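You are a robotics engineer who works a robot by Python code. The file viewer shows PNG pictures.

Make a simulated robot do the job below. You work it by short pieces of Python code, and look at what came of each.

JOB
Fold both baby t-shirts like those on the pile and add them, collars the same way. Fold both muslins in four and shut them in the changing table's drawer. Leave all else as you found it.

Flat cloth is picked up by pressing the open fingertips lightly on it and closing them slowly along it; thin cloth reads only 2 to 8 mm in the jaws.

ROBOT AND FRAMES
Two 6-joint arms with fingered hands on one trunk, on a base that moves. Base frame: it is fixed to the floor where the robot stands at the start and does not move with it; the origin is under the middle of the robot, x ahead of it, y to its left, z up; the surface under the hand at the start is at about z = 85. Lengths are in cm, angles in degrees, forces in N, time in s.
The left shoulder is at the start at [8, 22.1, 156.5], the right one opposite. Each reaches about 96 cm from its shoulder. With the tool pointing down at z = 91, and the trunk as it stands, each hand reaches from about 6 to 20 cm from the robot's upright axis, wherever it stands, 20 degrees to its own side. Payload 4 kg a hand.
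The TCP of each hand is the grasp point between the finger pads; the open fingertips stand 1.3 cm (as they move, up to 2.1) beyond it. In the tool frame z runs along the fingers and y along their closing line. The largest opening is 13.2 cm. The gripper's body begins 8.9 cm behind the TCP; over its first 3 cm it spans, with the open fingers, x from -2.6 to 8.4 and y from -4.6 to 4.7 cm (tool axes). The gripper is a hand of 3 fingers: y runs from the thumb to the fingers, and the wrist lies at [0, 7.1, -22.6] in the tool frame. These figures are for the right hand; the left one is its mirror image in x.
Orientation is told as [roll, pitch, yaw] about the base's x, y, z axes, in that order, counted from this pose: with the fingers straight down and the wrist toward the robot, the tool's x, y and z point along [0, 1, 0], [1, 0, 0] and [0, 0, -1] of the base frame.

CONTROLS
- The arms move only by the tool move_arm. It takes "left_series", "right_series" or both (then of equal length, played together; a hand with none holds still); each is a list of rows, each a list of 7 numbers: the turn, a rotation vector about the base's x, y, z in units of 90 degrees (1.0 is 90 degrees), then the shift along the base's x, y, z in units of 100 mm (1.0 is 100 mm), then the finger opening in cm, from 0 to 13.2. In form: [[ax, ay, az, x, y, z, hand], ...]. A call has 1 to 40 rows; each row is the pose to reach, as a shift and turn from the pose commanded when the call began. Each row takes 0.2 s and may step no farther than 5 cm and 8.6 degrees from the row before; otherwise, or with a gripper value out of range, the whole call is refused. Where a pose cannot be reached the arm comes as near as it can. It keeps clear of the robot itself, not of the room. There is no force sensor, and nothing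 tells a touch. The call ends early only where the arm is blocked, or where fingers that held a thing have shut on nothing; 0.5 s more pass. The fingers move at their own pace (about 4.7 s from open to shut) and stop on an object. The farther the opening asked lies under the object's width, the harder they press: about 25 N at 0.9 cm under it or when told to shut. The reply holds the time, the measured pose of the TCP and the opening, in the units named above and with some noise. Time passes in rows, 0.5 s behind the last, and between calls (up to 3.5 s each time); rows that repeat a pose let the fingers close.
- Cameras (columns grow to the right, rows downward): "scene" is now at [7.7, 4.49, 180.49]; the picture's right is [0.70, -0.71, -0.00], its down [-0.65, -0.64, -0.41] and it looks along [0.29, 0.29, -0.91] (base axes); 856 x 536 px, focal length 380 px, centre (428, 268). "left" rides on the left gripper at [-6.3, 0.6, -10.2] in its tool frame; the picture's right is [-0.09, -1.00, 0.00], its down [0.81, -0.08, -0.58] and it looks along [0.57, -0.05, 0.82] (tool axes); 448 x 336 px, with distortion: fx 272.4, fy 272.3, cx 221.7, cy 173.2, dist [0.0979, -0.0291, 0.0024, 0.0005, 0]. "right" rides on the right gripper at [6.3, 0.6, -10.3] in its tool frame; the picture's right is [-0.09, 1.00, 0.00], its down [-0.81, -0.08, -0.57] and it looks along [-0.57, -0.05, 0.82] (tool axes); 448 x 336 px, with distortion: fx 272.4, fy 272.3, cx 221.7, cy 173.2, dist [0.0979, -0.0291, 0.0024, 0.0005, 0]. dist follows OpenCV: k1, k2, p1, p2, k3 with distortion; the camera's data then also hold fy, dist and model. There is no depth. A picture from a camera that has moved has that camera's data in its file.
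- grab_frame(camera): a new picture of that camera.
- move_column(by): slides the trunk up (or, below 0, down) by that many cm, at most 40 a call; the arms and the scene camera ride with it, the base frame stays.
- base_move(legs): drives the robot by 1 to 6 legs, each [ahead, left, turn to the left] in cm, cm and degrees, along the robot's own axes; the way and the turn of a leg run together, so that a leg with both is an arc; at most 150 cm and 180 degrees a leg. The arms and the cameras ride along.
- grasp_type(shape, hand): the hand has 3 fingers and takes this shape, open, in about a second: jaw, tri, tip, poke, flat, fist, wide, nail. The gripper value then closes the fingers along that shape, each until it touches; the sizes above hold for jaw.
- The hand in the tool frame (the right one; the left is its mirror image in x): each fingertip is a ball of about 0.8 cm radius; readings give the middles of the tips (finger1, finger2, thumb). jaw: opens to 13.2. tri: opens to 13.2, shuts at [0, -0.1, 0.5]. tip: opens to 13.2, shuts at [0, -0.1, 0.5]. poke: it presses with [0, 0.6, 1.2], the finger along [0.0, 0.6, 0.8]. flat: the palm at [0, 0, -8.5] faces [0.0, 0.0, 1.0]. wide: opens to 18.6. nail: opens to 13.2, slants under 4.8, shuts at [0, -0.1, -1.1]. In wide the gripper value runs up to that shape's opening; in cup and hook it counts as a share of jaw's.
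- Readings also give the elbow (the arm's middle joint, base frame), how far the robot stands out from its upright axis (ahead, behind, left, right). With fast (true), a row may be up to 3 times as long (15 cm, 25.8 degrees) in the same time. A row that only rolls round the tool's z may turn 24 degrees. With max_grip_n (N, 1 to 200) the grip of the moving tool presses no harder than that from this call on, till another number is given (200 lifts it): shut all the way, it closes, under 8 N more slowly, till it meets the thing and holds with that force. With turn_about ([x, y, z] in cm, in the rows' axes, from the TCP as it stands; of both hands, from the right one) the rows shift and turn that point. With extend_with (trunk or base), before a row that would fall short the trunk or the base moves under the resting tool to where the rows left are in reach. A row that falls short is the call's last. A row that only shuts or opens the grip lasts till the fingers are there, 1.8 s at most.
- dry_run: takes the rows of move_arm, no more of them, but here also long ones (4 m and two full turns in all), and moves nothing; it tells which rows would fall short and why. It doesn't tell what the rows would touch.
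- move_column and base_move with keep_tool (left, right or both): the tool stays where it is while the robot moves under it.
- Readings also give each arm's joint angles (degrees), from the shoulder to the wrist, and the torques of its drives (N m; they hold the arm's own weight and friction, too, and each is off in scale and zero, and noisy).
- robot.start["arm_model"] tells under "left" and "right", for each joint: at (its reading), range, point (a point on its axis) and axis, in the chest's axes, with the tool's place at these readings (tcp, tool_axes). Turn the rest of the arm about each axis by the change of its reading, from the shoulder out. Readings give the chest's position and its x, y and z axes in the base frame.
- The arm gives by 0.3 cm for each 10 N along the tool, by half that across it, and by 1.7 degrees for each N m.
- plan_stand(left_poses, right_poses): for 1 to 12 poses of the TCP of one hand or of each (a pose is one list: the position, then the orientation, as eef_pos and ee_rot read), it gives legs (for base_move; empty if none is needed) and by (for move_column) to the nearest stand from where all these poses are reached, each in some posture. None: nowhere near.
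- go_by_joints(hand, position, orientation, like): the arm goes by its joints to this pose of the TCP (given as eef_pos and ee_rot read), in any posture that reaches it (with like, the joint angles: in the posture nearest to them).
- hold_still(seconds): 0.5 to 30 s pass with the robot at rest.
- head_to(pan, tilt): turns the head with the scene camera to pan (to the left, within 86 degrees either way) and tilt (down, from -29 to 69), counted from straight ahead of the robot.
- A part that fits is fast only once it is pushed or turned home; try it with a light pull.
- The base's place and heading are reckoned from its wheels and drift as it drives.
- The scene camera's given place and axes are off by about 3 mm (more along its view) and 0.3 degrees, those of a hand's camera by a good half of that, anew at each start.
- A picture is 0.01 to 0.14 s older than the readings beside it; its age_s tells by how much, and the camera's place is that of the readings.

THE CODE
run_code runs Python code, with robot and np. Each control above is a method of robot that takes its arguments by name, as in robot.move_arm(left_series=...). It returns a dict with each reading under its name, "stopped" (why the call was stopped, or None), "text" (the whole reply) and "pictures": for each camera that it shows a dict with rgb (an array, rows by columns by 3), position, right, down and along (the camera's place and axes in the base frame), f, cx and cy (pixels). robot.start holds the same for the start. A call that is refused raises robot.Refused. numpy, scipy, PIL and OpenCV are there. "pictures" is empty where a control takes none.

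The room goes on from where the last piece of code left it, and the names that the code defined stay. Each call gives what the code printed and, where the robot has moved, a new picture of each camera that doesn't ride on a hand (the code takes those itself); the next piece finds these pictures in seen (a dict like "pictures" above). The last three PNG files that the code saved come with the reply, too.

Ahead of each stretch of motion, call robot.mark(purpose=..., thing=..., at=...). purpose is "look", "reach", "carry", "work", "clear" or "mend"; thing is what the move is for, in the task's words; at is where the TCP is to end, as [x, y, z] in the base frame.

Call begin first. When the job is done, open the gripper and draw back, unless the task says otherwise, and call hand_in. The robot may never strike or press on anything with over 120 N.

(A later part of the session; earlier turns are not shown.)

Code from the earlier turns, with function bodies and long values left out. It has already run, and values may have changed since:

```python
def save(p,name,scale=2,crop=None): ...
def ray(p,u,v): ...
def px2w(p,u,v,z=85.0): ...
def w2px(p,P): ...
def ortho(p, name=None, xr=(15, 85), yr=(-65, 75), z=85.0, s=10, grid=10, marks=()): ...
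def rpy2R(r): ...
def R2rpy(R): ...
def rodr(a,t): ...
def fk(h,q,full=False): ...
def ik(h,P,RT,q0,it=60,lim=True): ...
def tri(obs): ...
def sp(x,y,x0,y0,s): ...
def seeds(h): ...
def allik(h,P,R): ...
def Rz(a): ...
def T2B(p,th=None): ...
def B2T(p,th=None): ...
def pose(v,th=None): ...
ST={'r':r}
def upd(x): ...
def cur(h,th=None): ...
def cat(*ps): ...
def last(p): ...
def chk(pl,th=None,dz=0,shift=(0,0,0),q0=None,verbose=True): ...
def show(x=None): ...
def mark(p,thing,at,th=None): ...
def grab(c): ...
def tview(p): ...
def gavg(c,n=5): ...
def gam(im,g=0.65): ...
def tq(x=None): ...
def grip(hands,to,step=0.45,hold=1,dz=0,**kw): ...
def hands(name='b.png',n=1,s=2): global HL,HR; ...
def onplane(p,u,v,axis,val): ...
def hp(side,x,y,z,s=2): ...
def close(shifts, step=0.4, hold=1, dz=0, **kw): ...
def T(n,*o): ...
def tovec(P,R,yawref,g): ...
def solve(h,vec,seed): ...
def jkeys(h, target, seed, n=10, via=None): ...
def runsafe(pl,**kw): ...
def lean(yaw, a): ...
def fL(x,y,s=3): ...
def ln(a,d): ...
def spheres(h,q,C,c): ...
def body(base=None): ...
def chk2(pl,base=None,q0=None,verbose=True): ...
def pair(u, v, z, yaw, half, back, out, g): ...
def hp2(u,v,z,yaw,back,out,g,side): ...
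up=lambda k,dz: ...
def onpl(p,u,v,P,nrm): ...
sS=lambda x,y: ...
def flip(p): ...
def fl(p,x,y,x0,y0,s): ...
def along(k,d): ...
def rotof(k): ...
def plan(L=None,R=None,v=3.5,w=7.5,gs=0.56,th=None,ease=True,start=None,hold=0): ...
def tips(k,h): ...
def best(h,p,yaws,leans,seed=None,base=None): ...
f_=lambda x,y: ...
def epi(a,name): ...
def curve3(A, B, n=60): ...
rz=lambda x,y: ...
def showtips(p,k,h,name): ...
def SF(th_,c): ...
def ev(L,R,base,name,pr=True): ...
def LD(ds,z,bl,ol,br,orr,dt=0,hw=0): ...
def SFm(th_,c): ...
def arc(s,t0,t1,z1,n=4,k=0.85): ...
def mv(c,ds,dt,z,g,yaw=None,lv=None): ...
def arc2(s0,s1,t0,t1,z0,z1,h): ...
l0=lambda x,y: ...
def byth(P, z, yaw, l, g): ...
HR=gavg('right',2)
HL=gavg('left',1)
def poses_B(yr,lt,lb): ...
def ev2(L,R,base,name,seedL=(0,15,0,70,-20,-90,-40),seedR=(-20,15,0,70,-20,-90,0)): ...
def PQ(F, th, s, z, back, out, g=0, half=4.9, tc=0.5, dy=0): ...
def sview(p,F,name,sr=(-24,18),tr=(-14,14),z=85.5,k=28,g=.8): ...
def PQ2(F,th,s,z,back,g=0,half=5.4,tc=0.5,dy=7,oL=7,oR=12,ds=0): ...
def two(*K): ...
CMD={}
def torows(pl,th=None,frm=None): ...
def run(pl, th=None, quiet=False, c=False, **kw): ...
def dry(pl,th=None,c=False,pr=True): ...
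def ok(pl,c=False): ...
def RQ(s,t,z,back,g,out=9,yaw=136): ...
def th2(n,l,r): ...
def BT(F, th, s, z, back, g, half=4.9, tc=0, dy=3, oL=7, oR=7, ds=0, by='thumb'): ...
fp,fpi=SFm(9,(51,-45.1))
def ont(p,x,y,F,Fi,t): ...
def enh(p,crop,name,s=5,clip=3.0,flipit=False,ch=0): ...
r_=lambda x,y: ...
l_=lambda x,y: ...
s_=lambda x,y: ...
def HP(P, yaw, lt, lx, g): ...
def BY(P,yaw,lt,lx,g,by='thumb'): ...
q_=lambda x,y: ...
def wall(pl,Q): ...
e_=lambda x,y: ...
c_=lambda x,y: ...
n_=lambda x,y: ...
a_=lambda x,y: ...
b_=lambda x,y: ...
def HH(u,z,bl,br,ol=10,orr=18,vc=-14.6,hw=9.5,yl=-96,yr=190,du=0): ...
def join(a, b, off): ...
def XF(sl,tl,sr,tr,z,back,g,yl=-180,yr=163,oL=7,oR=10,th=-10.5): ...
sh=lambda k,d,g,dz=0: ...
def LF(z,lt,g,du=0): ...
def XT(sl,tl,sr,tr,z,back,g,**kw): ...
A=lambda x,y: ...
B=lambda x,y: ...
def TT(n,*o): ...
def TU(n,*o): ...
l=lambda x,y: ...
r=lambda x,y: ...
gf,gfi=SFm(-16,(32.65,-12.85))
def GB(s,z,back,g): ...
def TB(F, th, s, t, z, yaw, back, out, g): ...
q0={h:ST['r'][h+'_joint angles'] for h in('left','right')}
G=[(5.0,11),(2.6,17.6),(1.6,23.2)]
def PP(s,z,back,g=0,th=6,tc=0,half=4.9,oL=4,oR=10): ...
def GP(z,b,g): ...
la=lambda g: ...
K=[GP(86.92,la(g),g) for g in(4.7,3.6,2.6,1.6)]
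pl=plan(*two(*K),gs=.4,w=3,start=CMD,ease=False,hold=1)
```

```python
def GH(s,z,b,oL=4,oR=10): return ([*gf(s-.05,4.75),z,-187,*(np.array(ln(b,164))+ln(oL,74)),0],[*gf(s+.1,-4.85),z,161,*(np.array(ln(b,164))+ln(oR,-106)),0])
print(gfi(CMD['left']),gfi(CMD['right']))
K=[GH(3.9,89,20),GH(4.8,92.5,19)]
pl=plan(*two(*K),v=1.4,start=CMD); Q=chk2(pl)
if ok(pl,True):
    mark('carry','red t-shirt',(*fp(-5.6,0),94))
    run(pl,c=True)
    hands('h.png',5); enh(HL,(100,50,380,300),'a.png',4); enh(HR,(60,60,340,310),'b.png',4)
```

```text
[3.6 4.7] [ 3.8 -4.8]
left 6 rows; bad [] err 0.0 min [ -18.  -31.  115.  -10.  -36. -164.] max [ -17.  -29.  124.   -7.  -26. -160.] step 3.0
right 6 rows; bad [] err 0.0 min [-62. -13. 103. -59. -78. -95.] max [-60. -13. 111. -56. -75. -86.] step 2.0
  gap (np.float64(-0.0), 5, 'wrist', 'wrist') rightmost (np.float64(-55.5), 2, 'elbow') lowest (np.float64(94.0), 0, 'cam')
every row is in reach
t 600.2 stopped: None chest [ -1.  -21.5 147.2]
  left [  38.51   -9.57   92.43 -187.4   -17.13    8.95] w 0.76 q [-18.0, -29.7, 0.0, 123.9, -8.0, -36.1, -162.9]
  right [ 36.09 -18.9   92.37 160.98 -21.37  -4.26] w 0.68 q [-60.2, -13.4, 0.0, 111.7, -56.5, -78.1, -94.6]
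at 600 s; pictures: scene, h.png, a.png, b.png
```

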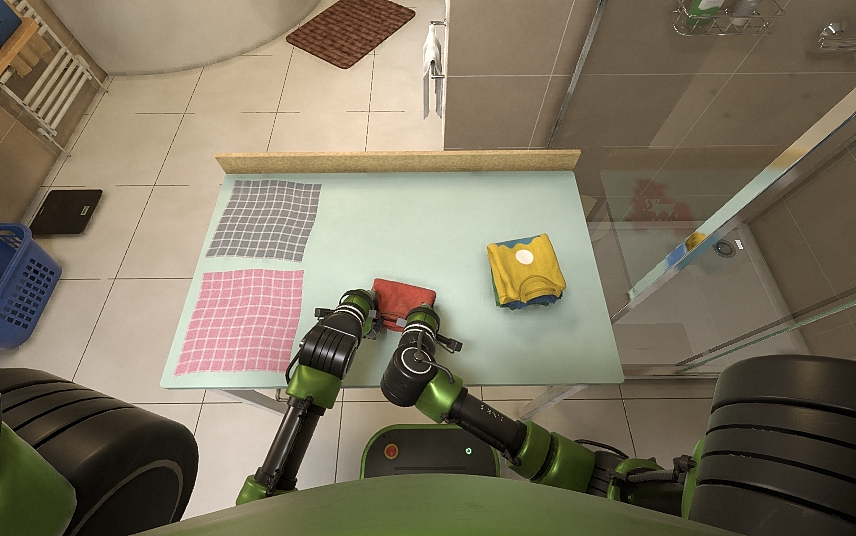

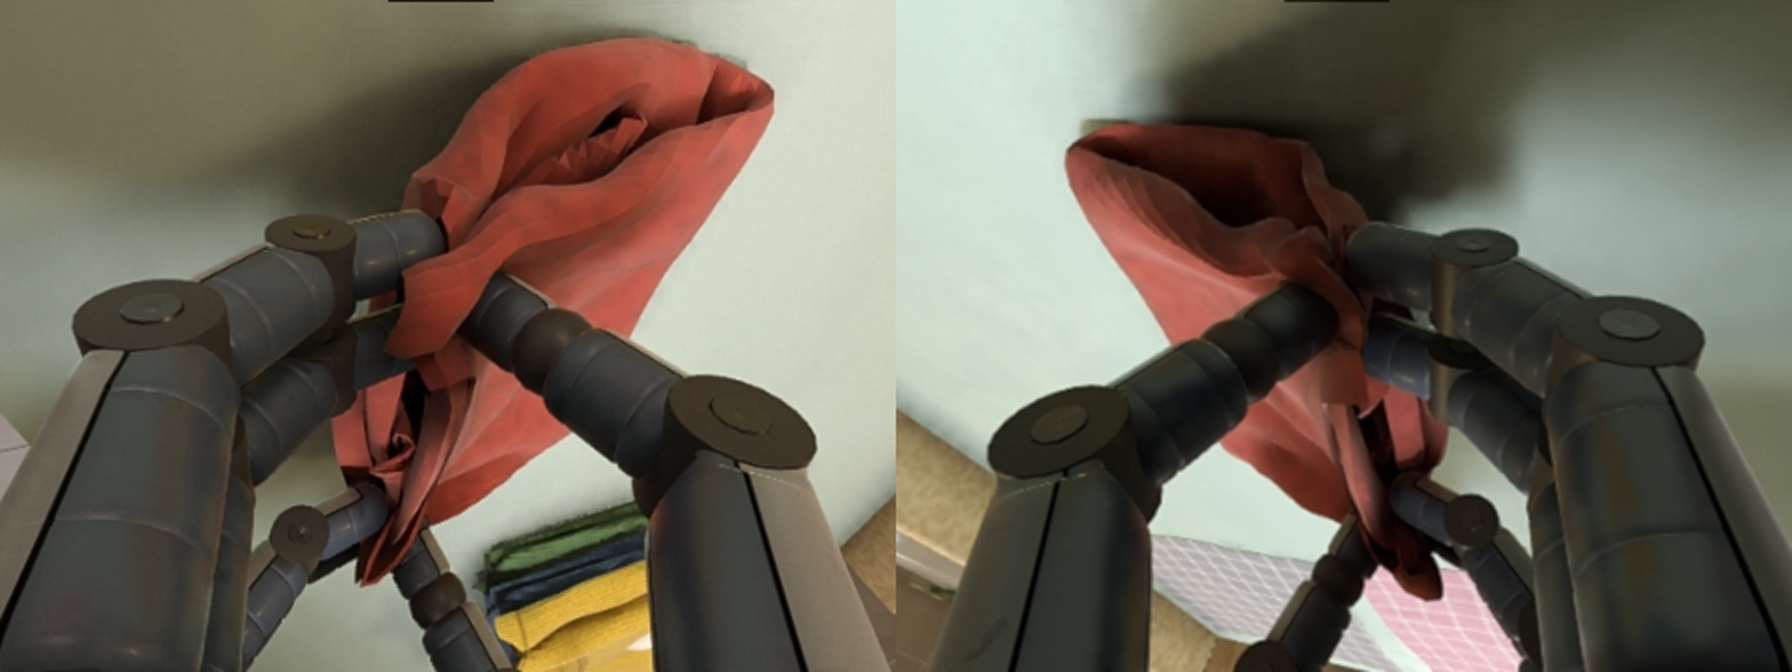

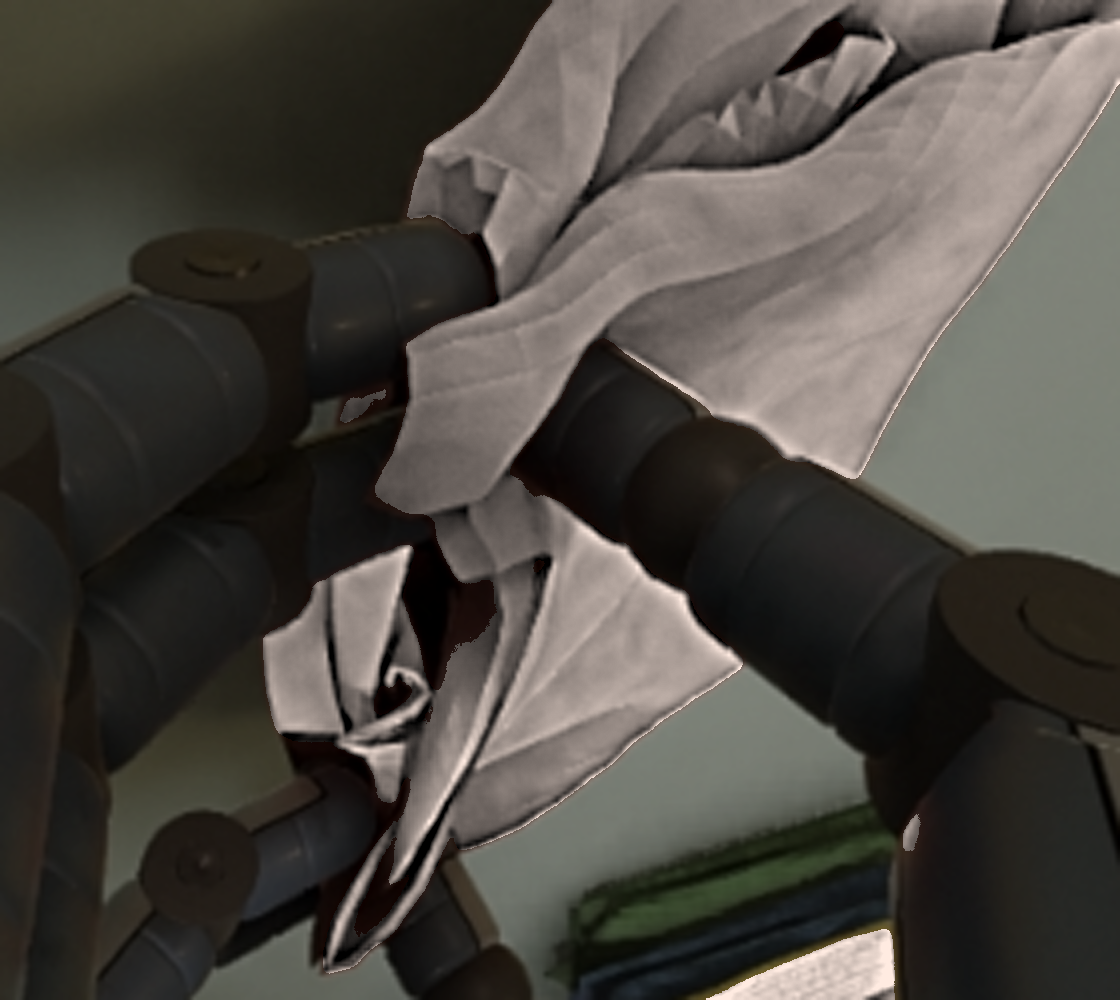

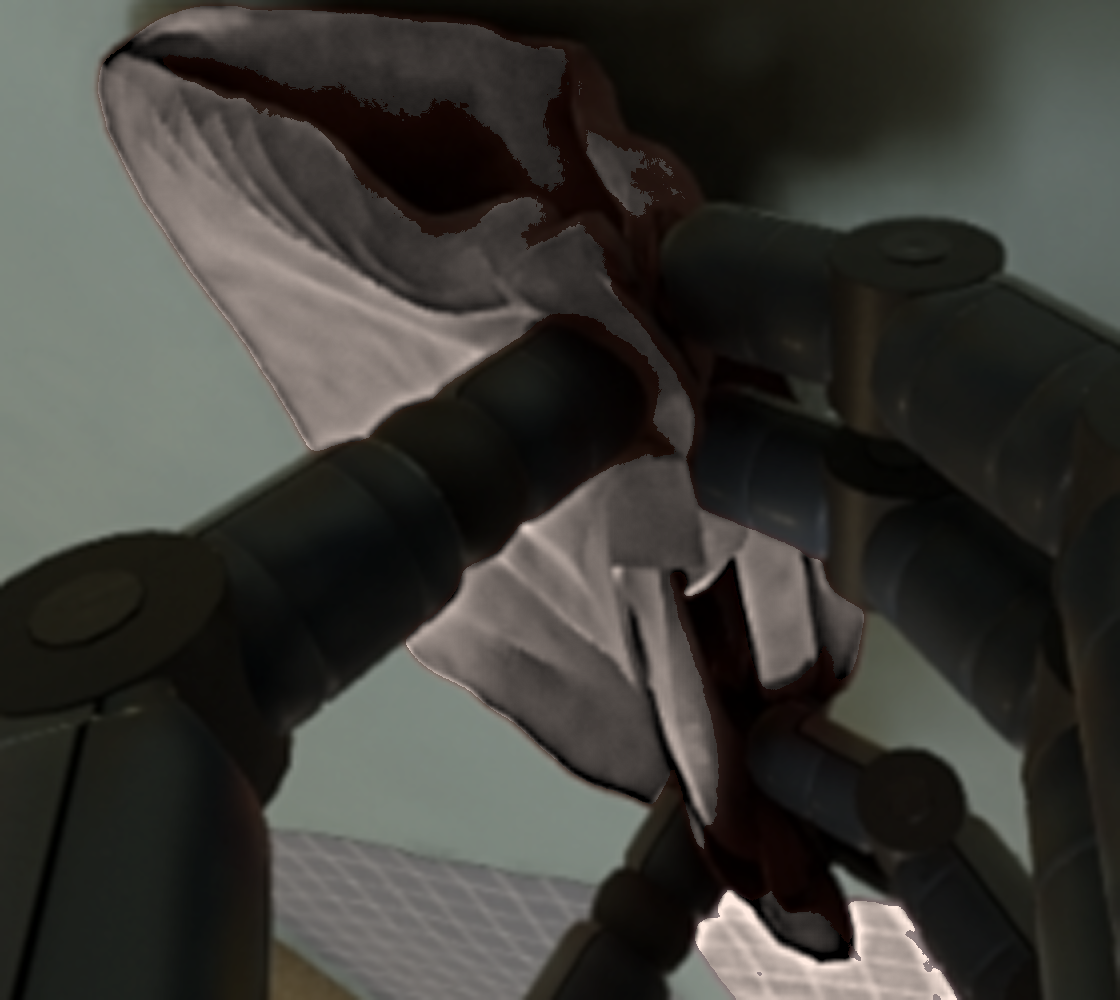

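```python
def PP(s,z,back,g=0,th=6,tc=0,half=4.85,oL=6,oR=9,dv=0):
    F=SFm(th,fp(s,tc))[0]
    L=[*F(0,half),z,th-172,*(np.array(ln(back,th+180))+ln(oL,th+90)),g]; R=[*F(0,-half),z,th+177,*(np.array(ln(back,th+180))+ln(oR,th-90)),g]
    L[1]+=dv; R[1]+=dv; return L,R
K=[GH(7.2,97,17),GH(10.5,101.5,15)]
E=PP(4.0,109,12,dv=21)
# blend the turn in over the last stretch, keeping the hands' spacing
def mid(A,B,f):
    ca=(np.array(A[0][:3])+A[1][:3])/2; cb=(np.array(B[0][:3])+B[1][:3])/2; c=ca+(cb-ca)*f
    da=np.array(A[0][:2])-A[1][:2]; db=np.array(B[0][:2])-B[1][:2]; d=da+(db-da)*f; d*=np.linalg.norm(da)/np.linalg.norm(d)
    o=[]
    for i,sg in((0,1),(1,-1)): r=np.array(A[i][3:])+(np.array(B[i][3:])-A[i][3:])*f; o.append([c[0]+sg*d[0]/2,c[1]+sg*d[1]/2,c[2],*r])
    return tuple(o)
m=mid(K[-1],E,.5); m[0][2]=m[1][2]=106.3
K+=[m,E]
pl=plan(*two(*K),v=2.0,w=4,start=CMD); Q=chk2(pl)
if ok(pl,True):
    run(pl,c=True)
    hands('h.png',4); S=gavg('scene',5); save(S,'s.png',4,(330,170,600,380))
```

```text
left 16 rows; bad [] err 0.0 min [ -28.  -28.  116.  -27.  -83. -168.] max [ -17.   12.  131.   -4.  -39. -143.] step 5.0
right 16 rows; bad [] err 0.0 min [ -59.  -13.  113.  -55.  -82. -164.] max [-17.  10. 125.  -4. -76. -97.] step 6.0
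  gap (np.float64(-1.5), 10, 'wrist', 'wrist') rightmost (np.float64(-55.2), 0, 'elbow') lowest (np.float64(100.1), 0, 'cam')
every row is in reach
t 604.8 stopped: None chest [ -0.8 -21.6 147.2]
  left [  54.52  -18.64  108.9  -166.43  -12.73    4.44] w 0.76 q [-28.2, 11.6, 0.0, 116.8, -27.3, -83.1, -143.5]
  right [ 55.49 -28.29 108.9  182.69 -11.19 -10.1 ] w 0.65 q [-17.0, 9.1, 0.0, 119.8, -4.8, -76.6, -163.4]
at 607 s; pictures: scene, h.png, s.png
```

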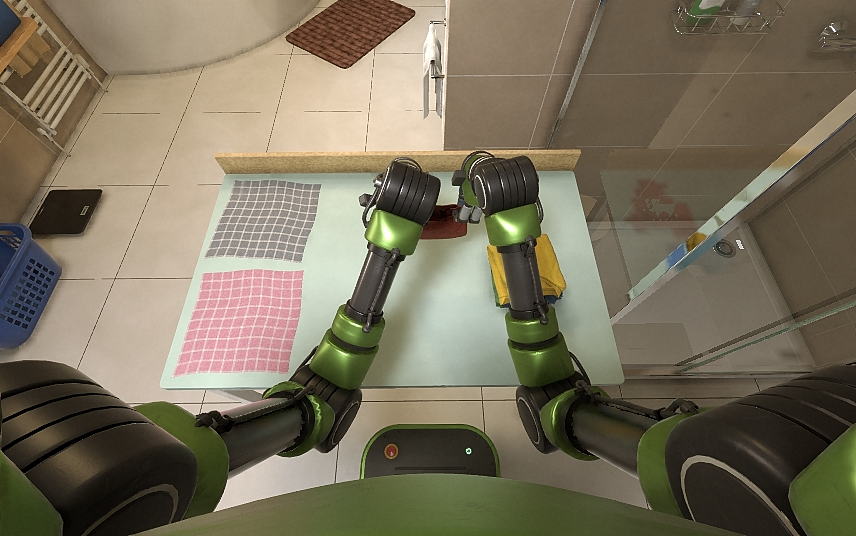

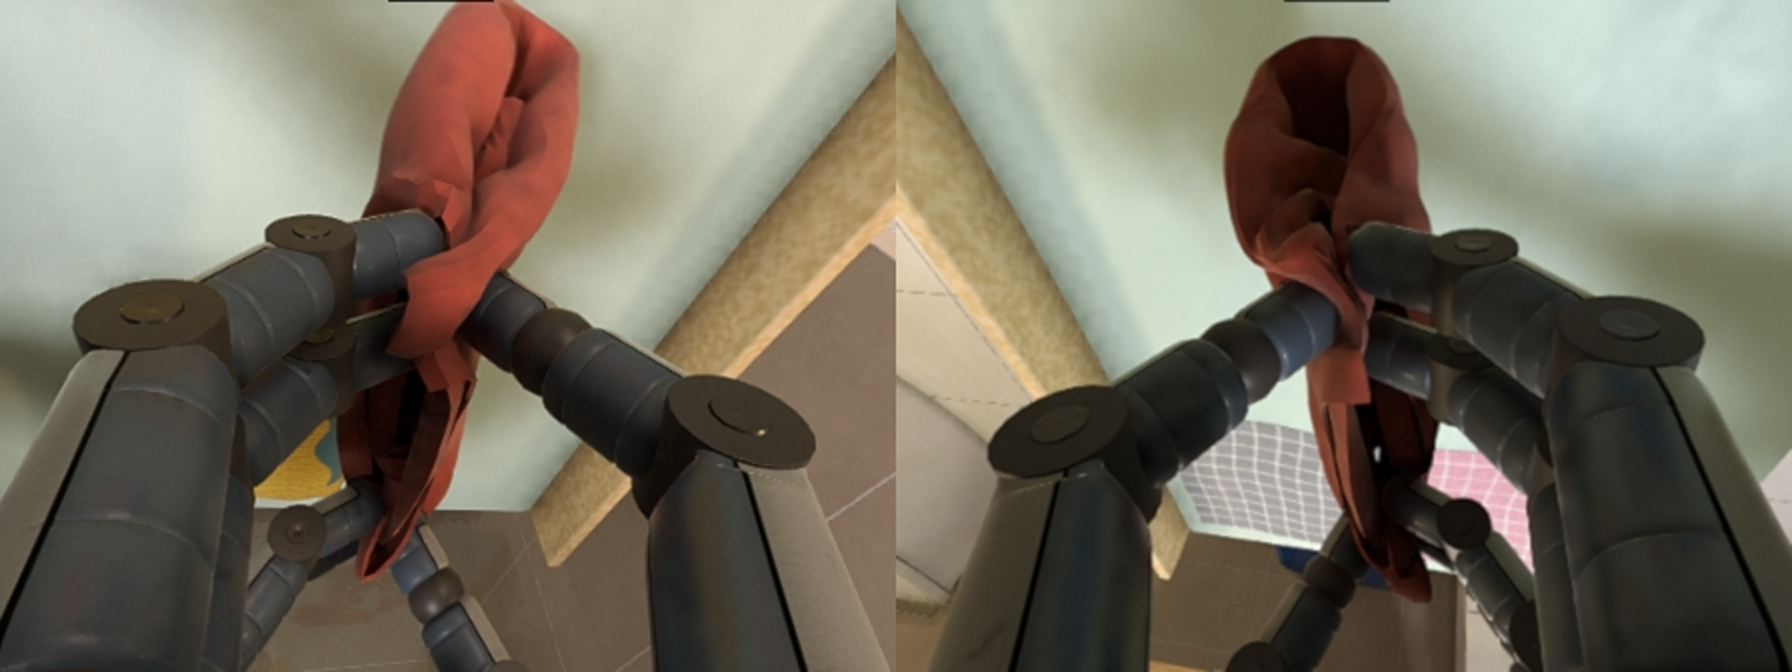

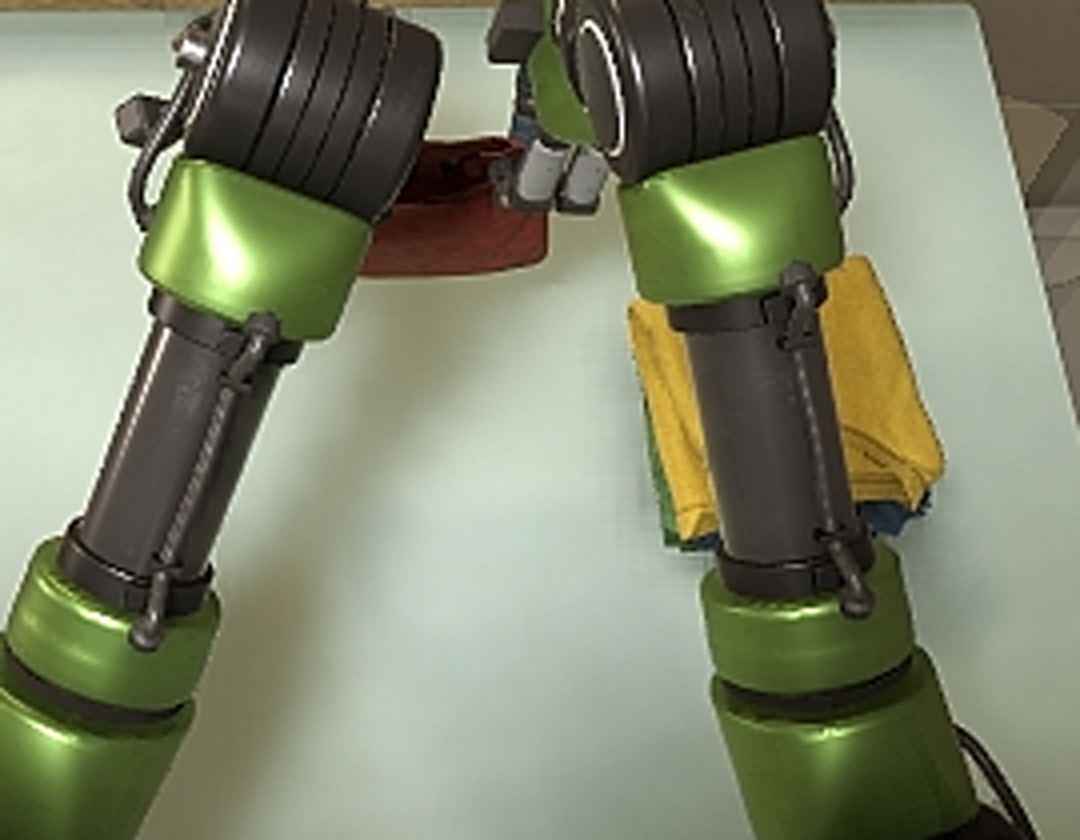

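```python
print('bottom',onplane(S,440,238.8,0,53.6).round(1),onplane(S,466,234,0,54.5).round(1))
TU('botR',r(1330,40),(S,464,233))
C,c=body((0,-21,0,0)); B,rb,nb=spheres('right',np.array(ST['r']['right_joint angles']),C,c)
print([(n_,b.round(0).tolist()) for n_,b,r_ in zip(nb,B,rb) if b[1]-r_<-64])
print(ST['r']['text'][-900:])
```

```text
bottom [ 53.6 -24.3 100.7] [ 54.5 -30.1 101.2]
botR [ 58.1 -30.1  96.3] [array([ 1.2, -1.7]), array([-0.4, -0.4])]
[('upper', [7.0, -65.0, 147.0]), ('upper', [8.0, -64.0, 141.0]), ('upper', [10.0, -64.0, 135.0]), ('upper', [11.0, -63.0, 129.0]), ('upper', [13.0, -63.0, 123.0]), ('upper', [15.0, -63.0, 117.0]), ('upper', [16.0, -62.0, 111.0]), ('elbow', [15.0, -59.0, 111.0]), ('elbow', [17.0, -65.0, 111.0])]
, 11.6, 0.0, 116.8, -27.3, -83.1, -143.5]
left_joint torques: [0.79, 10.75, 0.67, 9.17, -0.44, 0.78, 0.07]
left_elbow: [17.5, 1.4, 111.3]
right_eef_pos: [61.9, -6.96, 108.9]
right_ee_rot: [-9.7, 11.6, -157.7]
right_grip_width: 0.65
right_shape: jaw
right_fingertips: [[1.19, 0.91, 0.45], [-1.1, 0.73, 0.42], [-0.04, -0.92, 0.21]]
right_joint angles: [-17.0, 9.1, 0.0, 119.8, -4.8, -76.6, -163.4]
right_joint torques: [0.47, 11.48, 0.57, 7.65, -0.12, 0.64, -0.07]
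right_elbow: [29.5, -32.5, 110.8]
left joints allow a turn about the tool's z of: [20.0, -50.0]
right joints allow a turn about the tool's z of: [70.0, 0.0]
trunk travel left (down, up): [-72.3, 11.7]
robot x, y, heading: [6.43, -20.46, 20.6]
stands out: [62.0, 29.0, 32.0, 31.0]
chest position: [6.88, -20.44, 147.25]
chest axes: [[0.9366, 0.3503, -0.0022], [-0.3503, 0.9366, 0.0001], [0.0021, 0.0006, 1.0]]
head pan, tilt: [-0.1, 62.0]
at 607 s; pictures: none, as the robot has not moved
```

```python
mark('carry','red t-shirt',(*fp(-5.6,0),94))
x=upd(robot.base_move(legs=[[0,-21,0]])); show(); print([l for l in x['text'].split('\n') if 'robot x' in l or 'stop' in l])
hands('h.png',4); S=gavg('scene',6); save(S,'s.png',4,(300,150,570,360))
sview(S,fp,'o.png',(-14,14),(-14,14),91.0,32)
```

```text
t 609.5 stopped: None chest [ -0.8 -42.9 147.2]
  left [  54.45  -39.71  108.9  -166.12  -12.73    4.28] w 0.76 q [-28.2, 11.6, 0.0, 116.8, -27.3, -83.1, -143.5]
  right [ 55.51 -49.37 108.91 182.9  -11.15 -10.24] w 0.65 q [-16.9, 9.2, 0.0, 119.7, -4.7, -76.6, -163.4]
['robot x, y, heading: [14.03, -40.07, 20.8]']
at 609 s; pictures: scene, h.png, s.png, o.png
```

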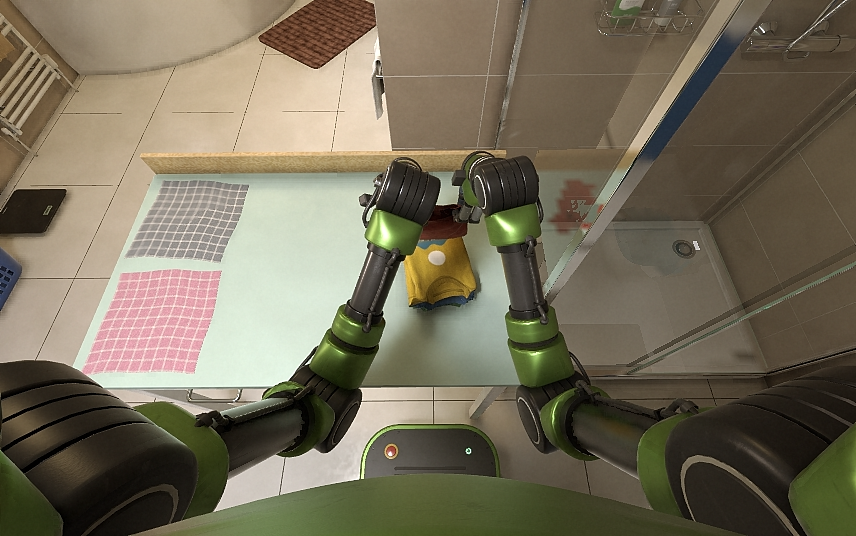

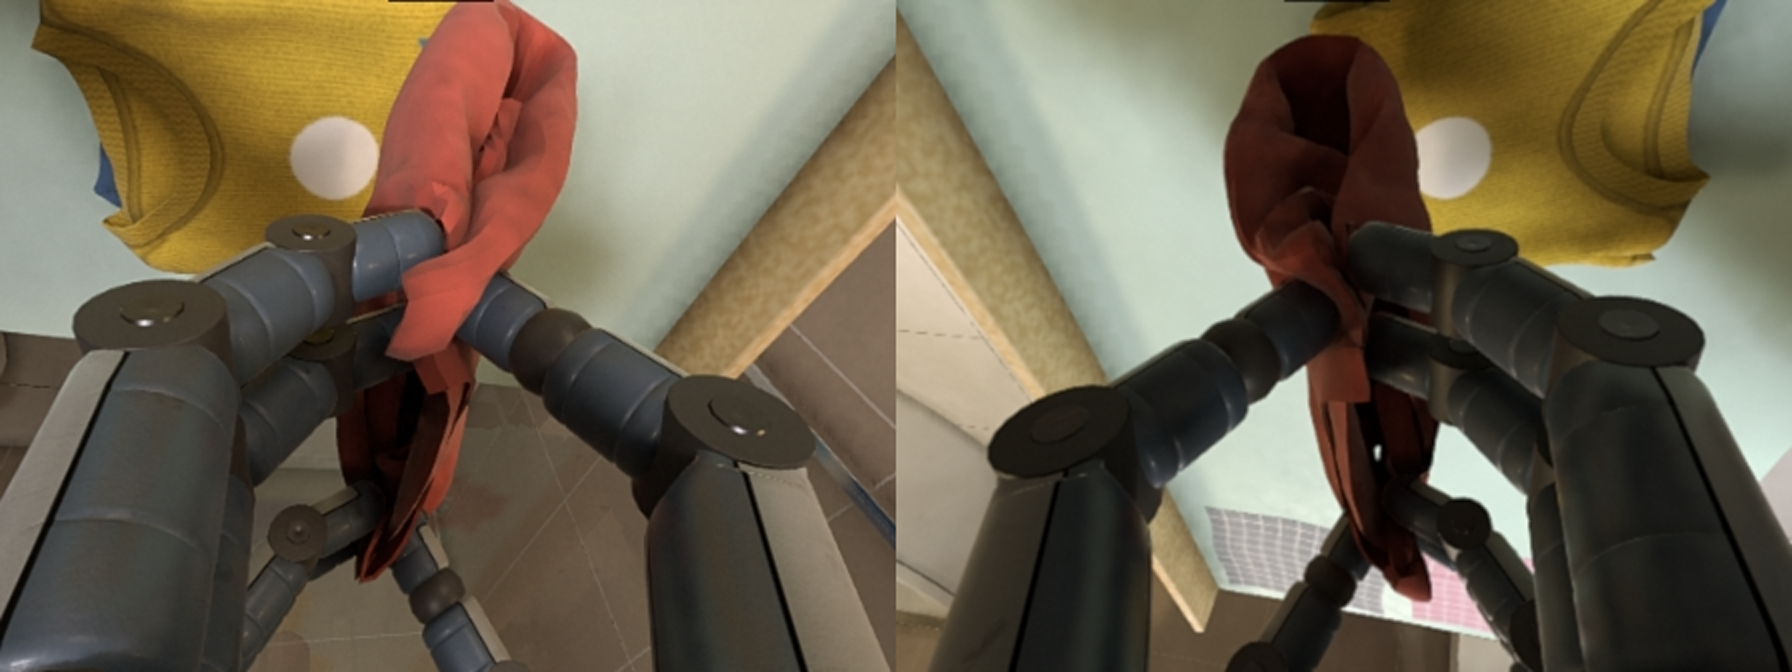

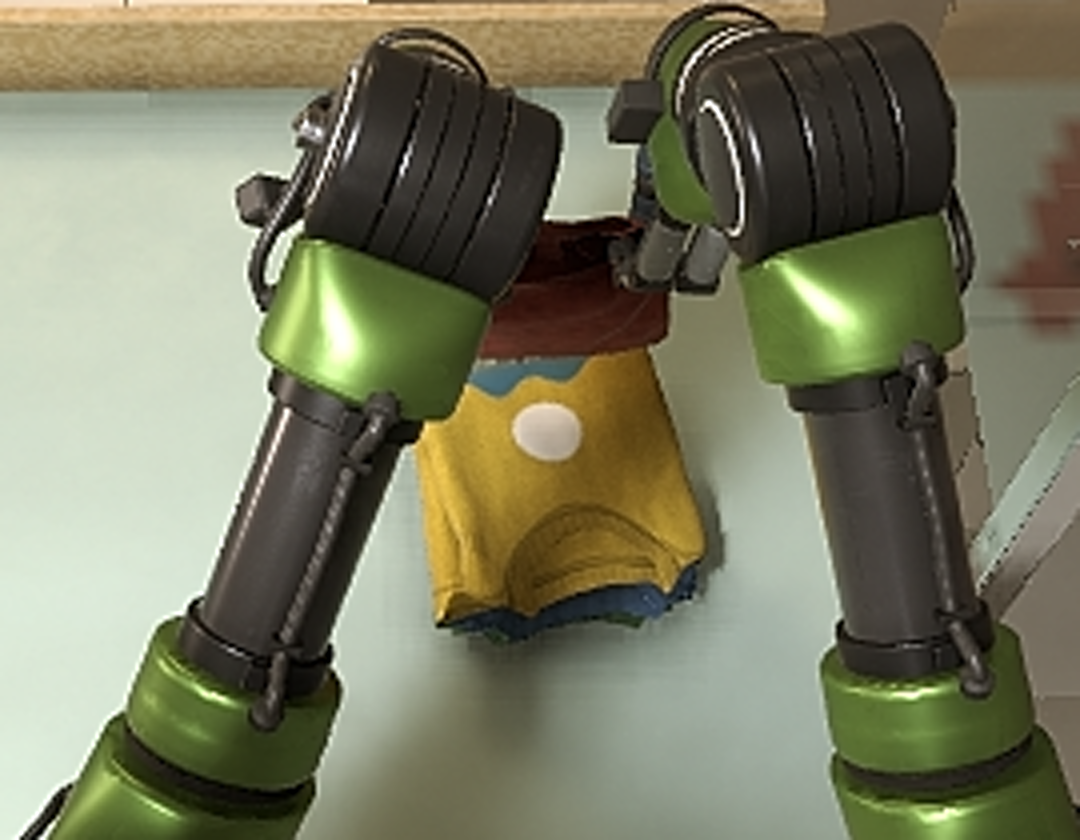

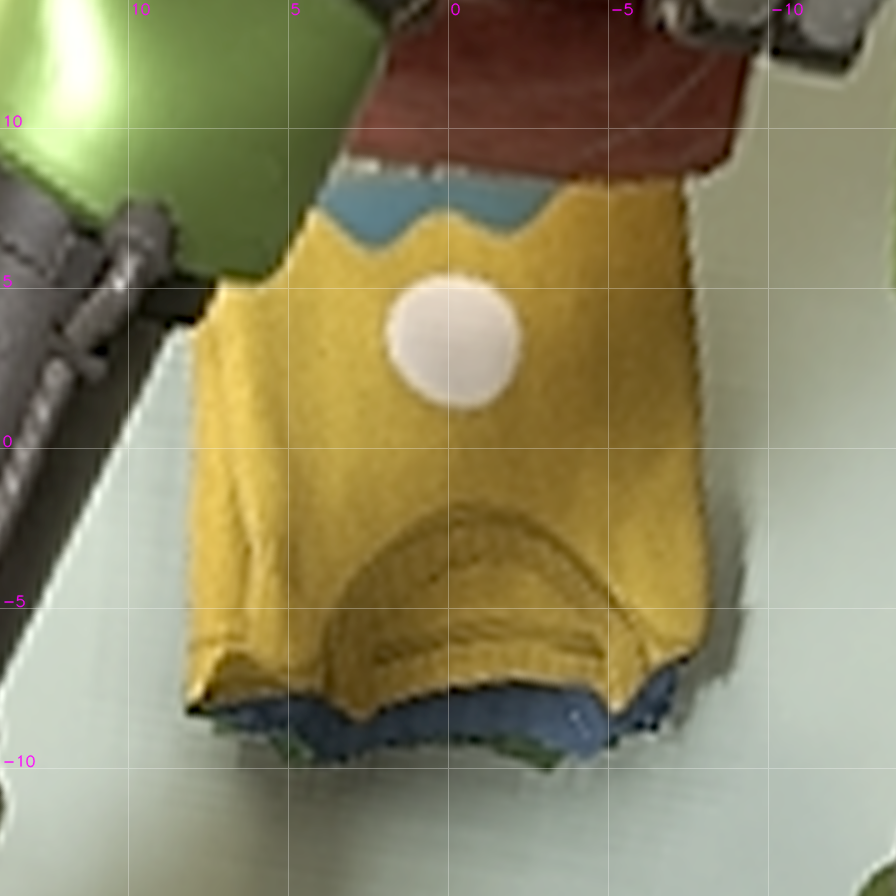

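```python
def TP(n,*o):
    X,e=tri(list(o)); print(n,fpi(X),X[2].round(1),e); return X
TP('disc',l(334,158),r(1452,158),(S,436.3,257.6))
TP('collar',l(222,160),r(1562,150))
TP('tipL',l(33,48),r(1708,178))
TP('tipR',l(103,225),r(1703,10))
TP('botR',r(1330,40),(S,464,233))
for z in (95.5,96.3,97): print(z,fpi(hp('l',500,3,z)),fpi(hp('l',575,50,z)),fpi(hp('r',1300,38,z)),fpi(hp('r',1358,38,z)))
print(fpi(cur('left')),fpi(cur('right')))
print('yellow far edge',[fpi(px2w(S,*sp(x,y,300,150,4),91.5)) for x,y in[(648,350),(470,362)]])
```

```text
disc [2.7 0.2] 91.7 [array([-0.7,  2.6]), array([-1.9, -0.1]), array([-0.9,  0.8])]
collar [-2.2  0.1] 92.5 [array([-0.7, -0. ]), array([-0.7,  0. ])]
tipL [-8.7  3.1] 91.1 [array([0.6, 0.1]), array([ 0.5, -0. ])]
tipR [-7.3 -4.1] 91.7 [array([ 6.1, -0. ]), array([ 7.9, -0.5])]
botR [ 6.  -7.1] 96.3 [array([ 1.3, -1.8]), array([-0.4, -0.4])]
95.5 [8.1 8.4] [11.6  7.4] [ 7.5 -7. ] [ 5.3 -6.6]
96.3 [7.9 8.6] [11.2  7.5] [ 7.3 -7.2] [ 5.2 -6.9]
97 [7.7 8.7] [10.8  7.7] [ 7.  -7.4] [ 5.  -7.1]
[4.3 4.8] [ 3.8 -4.9]
yellow far edge [array([ 7.8, -7.3]), array([8.7, 3.8])]
at 609 s; pictures: none, as the robot has not moved
```

```python
kw=dict(th=9,tc=-0.3)
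K=[PP(4.0,106.3,13,**kw),PP(3.5,104.3,15,**kw),PP(0.8,101.9,21,**kw),PP(-2.3,98.2,27,**kw),PP(-4.3,95.2,31,**kw)]
pl=plan(*two(*K),v=1.5,w=4); Q=chk2(pl); w_=wall(pl,Q)
if ok(pl) and w_>-68:
    run(pl)
    hands('h.png',4); S=gavg('scene',6); save(S,'s.png',4,(300,170,570,380))
    sview(S,fp,'o.png',(-14,14),(-14,14),93.5,32)
```

```text
left 13 rows; bad [] err 0.0 min [ -46.  -11.  109.  -63.  -82. -142.] max [ -28.   11.  115.  -28.  -62. -101.] step 5.0
right 13 rows; bad [] err 0.0 min [ -20.  -20.  116.  -17.  -75. -167.] max [ -16.    9.  120.   -2.  -27. -151.] step 5.0
  gap (np.float64(-1.2), 0, 'wrist', 'wrist') rightmost (np.float64(-77.1), 12, 'elbow') lowest (np.float64(100.8), 12, 'cam')
wall -63.0
every row is in reach
t 613.2 stopped: None chest [ -1.  -42.7 147.2]
  left [  46.03  -41.11   95.23 -162.97  -31.45    1.01] w 0.72 q [-46.1, -10.9, 0.0, 109.4, -62.7, -62.6, -100.8]
  right [ 47.53 -50.77  95.22 185.87 -29.15 -13.64] w 0.65 q [-19.8, -20.2, 0.0, 116.6, -16.7, -26.5, -151.8]
at 613 s; pictures: scene, h.png, s.png, o.png
```

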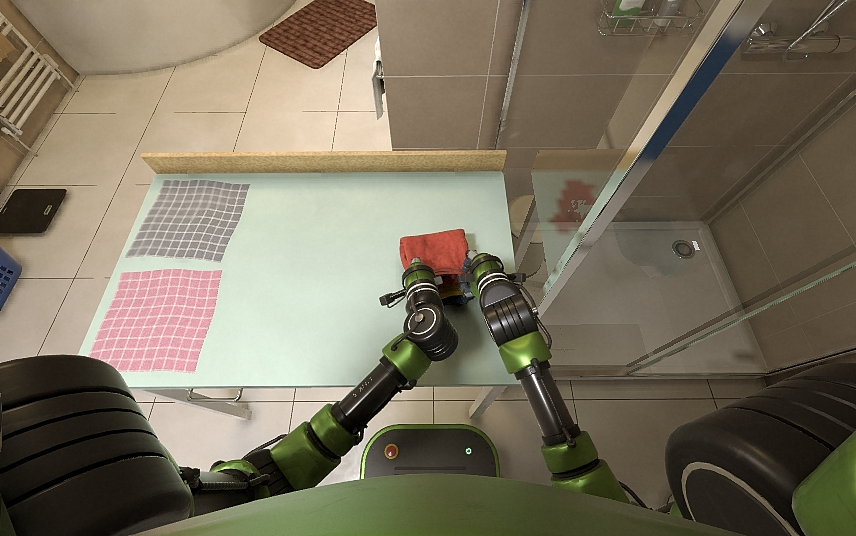

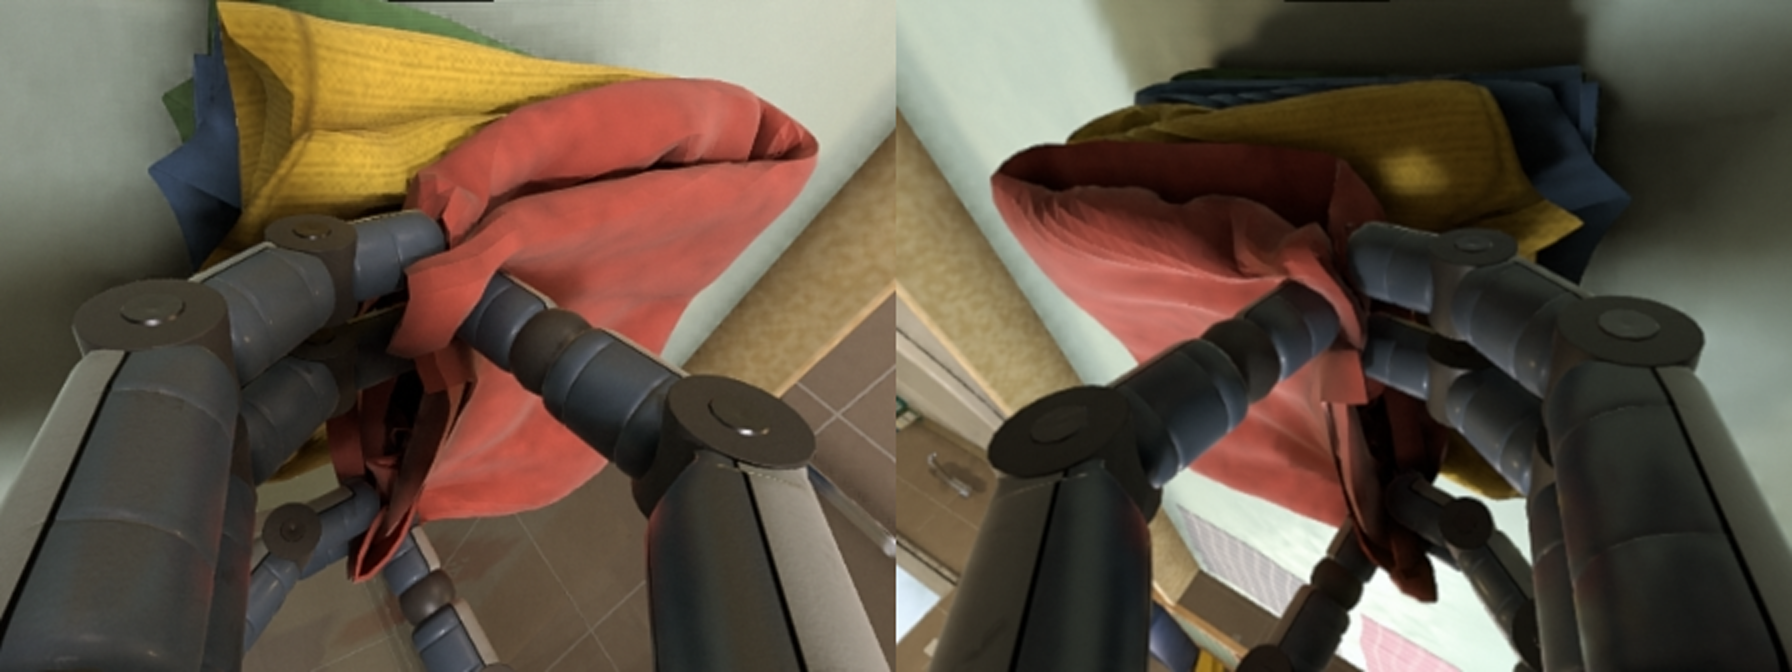

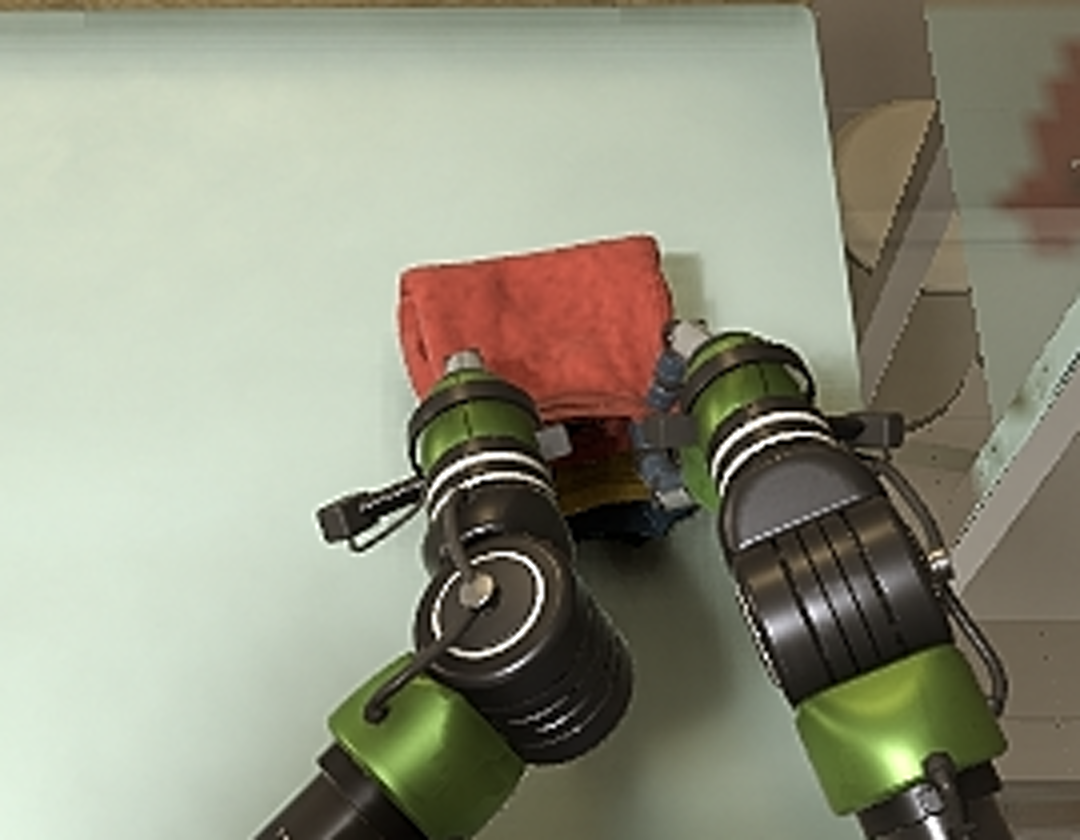

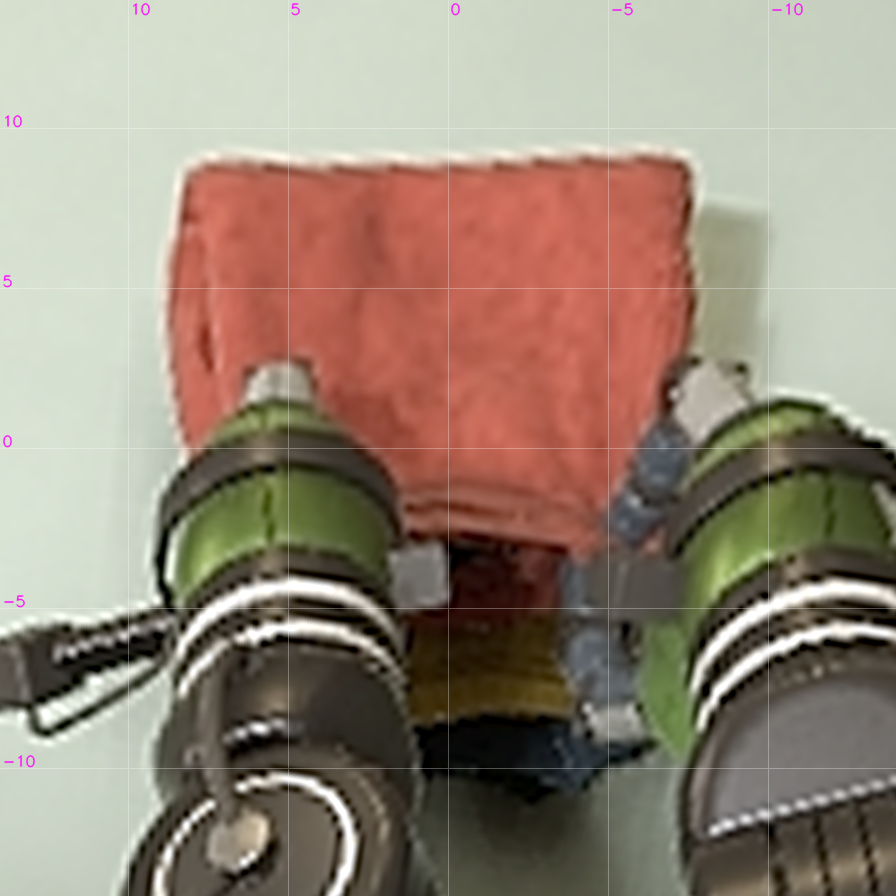

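```python
def byth(k):
    P,R=pose(k); d=B2T(R@np.array([0,-(k[6]/2+.85),.4])); return [k[0]-d[0],k[1]-d[1],k[2]-d[2]]+list(k[3:])
def PT(s,z,back,g,**kw): return tuple(byth(k) for k in PP(s,z,back,g,**kw))
kw=dict(th=9,tc=-0.6)
K=[PP(-5.2,93.9,32,**kw)]
p0=plan(*two(*K),v=.9,start=CMD,ease=False)
t0=tips(K[0][0],'left'); print([(fpi(t),t[2]) for t in t0])
kw=dict(th=9,tc=-0.6,half=5.1)
K=[PT(-4.7,94.8,29,2.2,**kw),PT(-5.8,94.9,22,3.3,**kw),PT(-8.0,94.6,16,3.5,**kw),PT(-10.0,94.3,13,3.6,**kw)]
p1=plan(*two(*K),v=1.0,w=3.5,gs=.55,start=last(p0),ease=False)
K=[PT(-11,96,12,3.7,**kw),PT(-11.5,99.5,10,3.8,**kw)]
p2=plan(*two(*K),v=1.6,start=last(p1))
pl=cat(p0,p1,p2); Q=chk2(pl); w_=wall(pl,Q)
print([(fpi(tips(k,'right')[0])[0],tips(k,'right')[:2,2].min()) for k in pl['right']])
if ok(pl,True) and w_>-68:
    run(p0,c=True,quiet=True)
    mark('clear','red t-shirt',K[-1][0])
    run(cat(p1,p2),c=True)
    hands('h.png',4); S=gavg('scene',6); save(S,'s.png',4,(300,170,570,380))
    sview(S,fp,'o.png',(-14,14),(-14,14),93.5,32)
```

```text
[(array([-5.5,  2.9]), np.float64(93.3)), (array([-5.7,  5.3]), np.float64(92.9)), (array([-4.3,  4.3]), np.float64(94.0))]
left 19 rows; bad [] err 0.0 min [ -51.  -12.  107.  -66.  -86. -118.] max [-47. -10. 125. -42. -62. -96.] step 4.0
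right 19 rows; bad [] err 0.0 min [ -20.  -25.  115.  -19.  -61. -163.] max [ -19.  -21.  134.   -4.  -22. -149.] step 5.0
  gap (np.float64(-0.2), 18, 'wrist', 'wrist') rightmost (np.float64(-77.9), 14, 'elbow') lowest (np.float64(99.4), 1, 'cam')
wall -63.0
[(np.float64(-5.2), np.float64(93.5)), (np.float64(-5.6), np.float64(92.9)), (np.float64(-6.0), np.float64(92.8)), (np.float64(-6.5), np.float64(92.8)), (np.float64(-7.2), np.float64(92.7)), (np.float64(-7.9), np.float64(92.7)), (np.float64(-8.8), np.float64(92.7)), (np.float64(-9.8), np.float64(92.8)), (np.float64(-10.9), np.float64(92.8)), (np.float64(-12.1), np.float64(92.9)), (np.float64(-13.1), np.float64(92.9)), (np.float64(-14.1), np.float64(92.9)), (np.float64(-15.1), np.float64(92.9)), (np.float64(-15.5), np.float64(93.4)), (np.float64(-16.2), np.float64(94.5)), (np.float64(-16.5), np.float64(95.7)), (np.float64(-16.8), np.float64(97.0)), (np.float64(-16.8), np.float64(97.9)), (np.float64(-16.9), np.float64(98.3))]
every row is in reach
t 618.1 stopped: None chest [ -1.  -42.7 147.2]
  left [  36.2   -43.16   99.47 -163.    -11.      4.41] w 3.78 q [-51.6, -10.8, 0.0, 125.3, -42.2, -86.3, -117.1]
  right [ 37.73 -52.77  99.45 186.1   -8.59 -10.38] w 3.67 q [-19.4, -23.7, 0.0, 134.9, -4.2, -61.0, -162.7]
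at 618 s; pictures: scene, h.png, s.png, o.png
```

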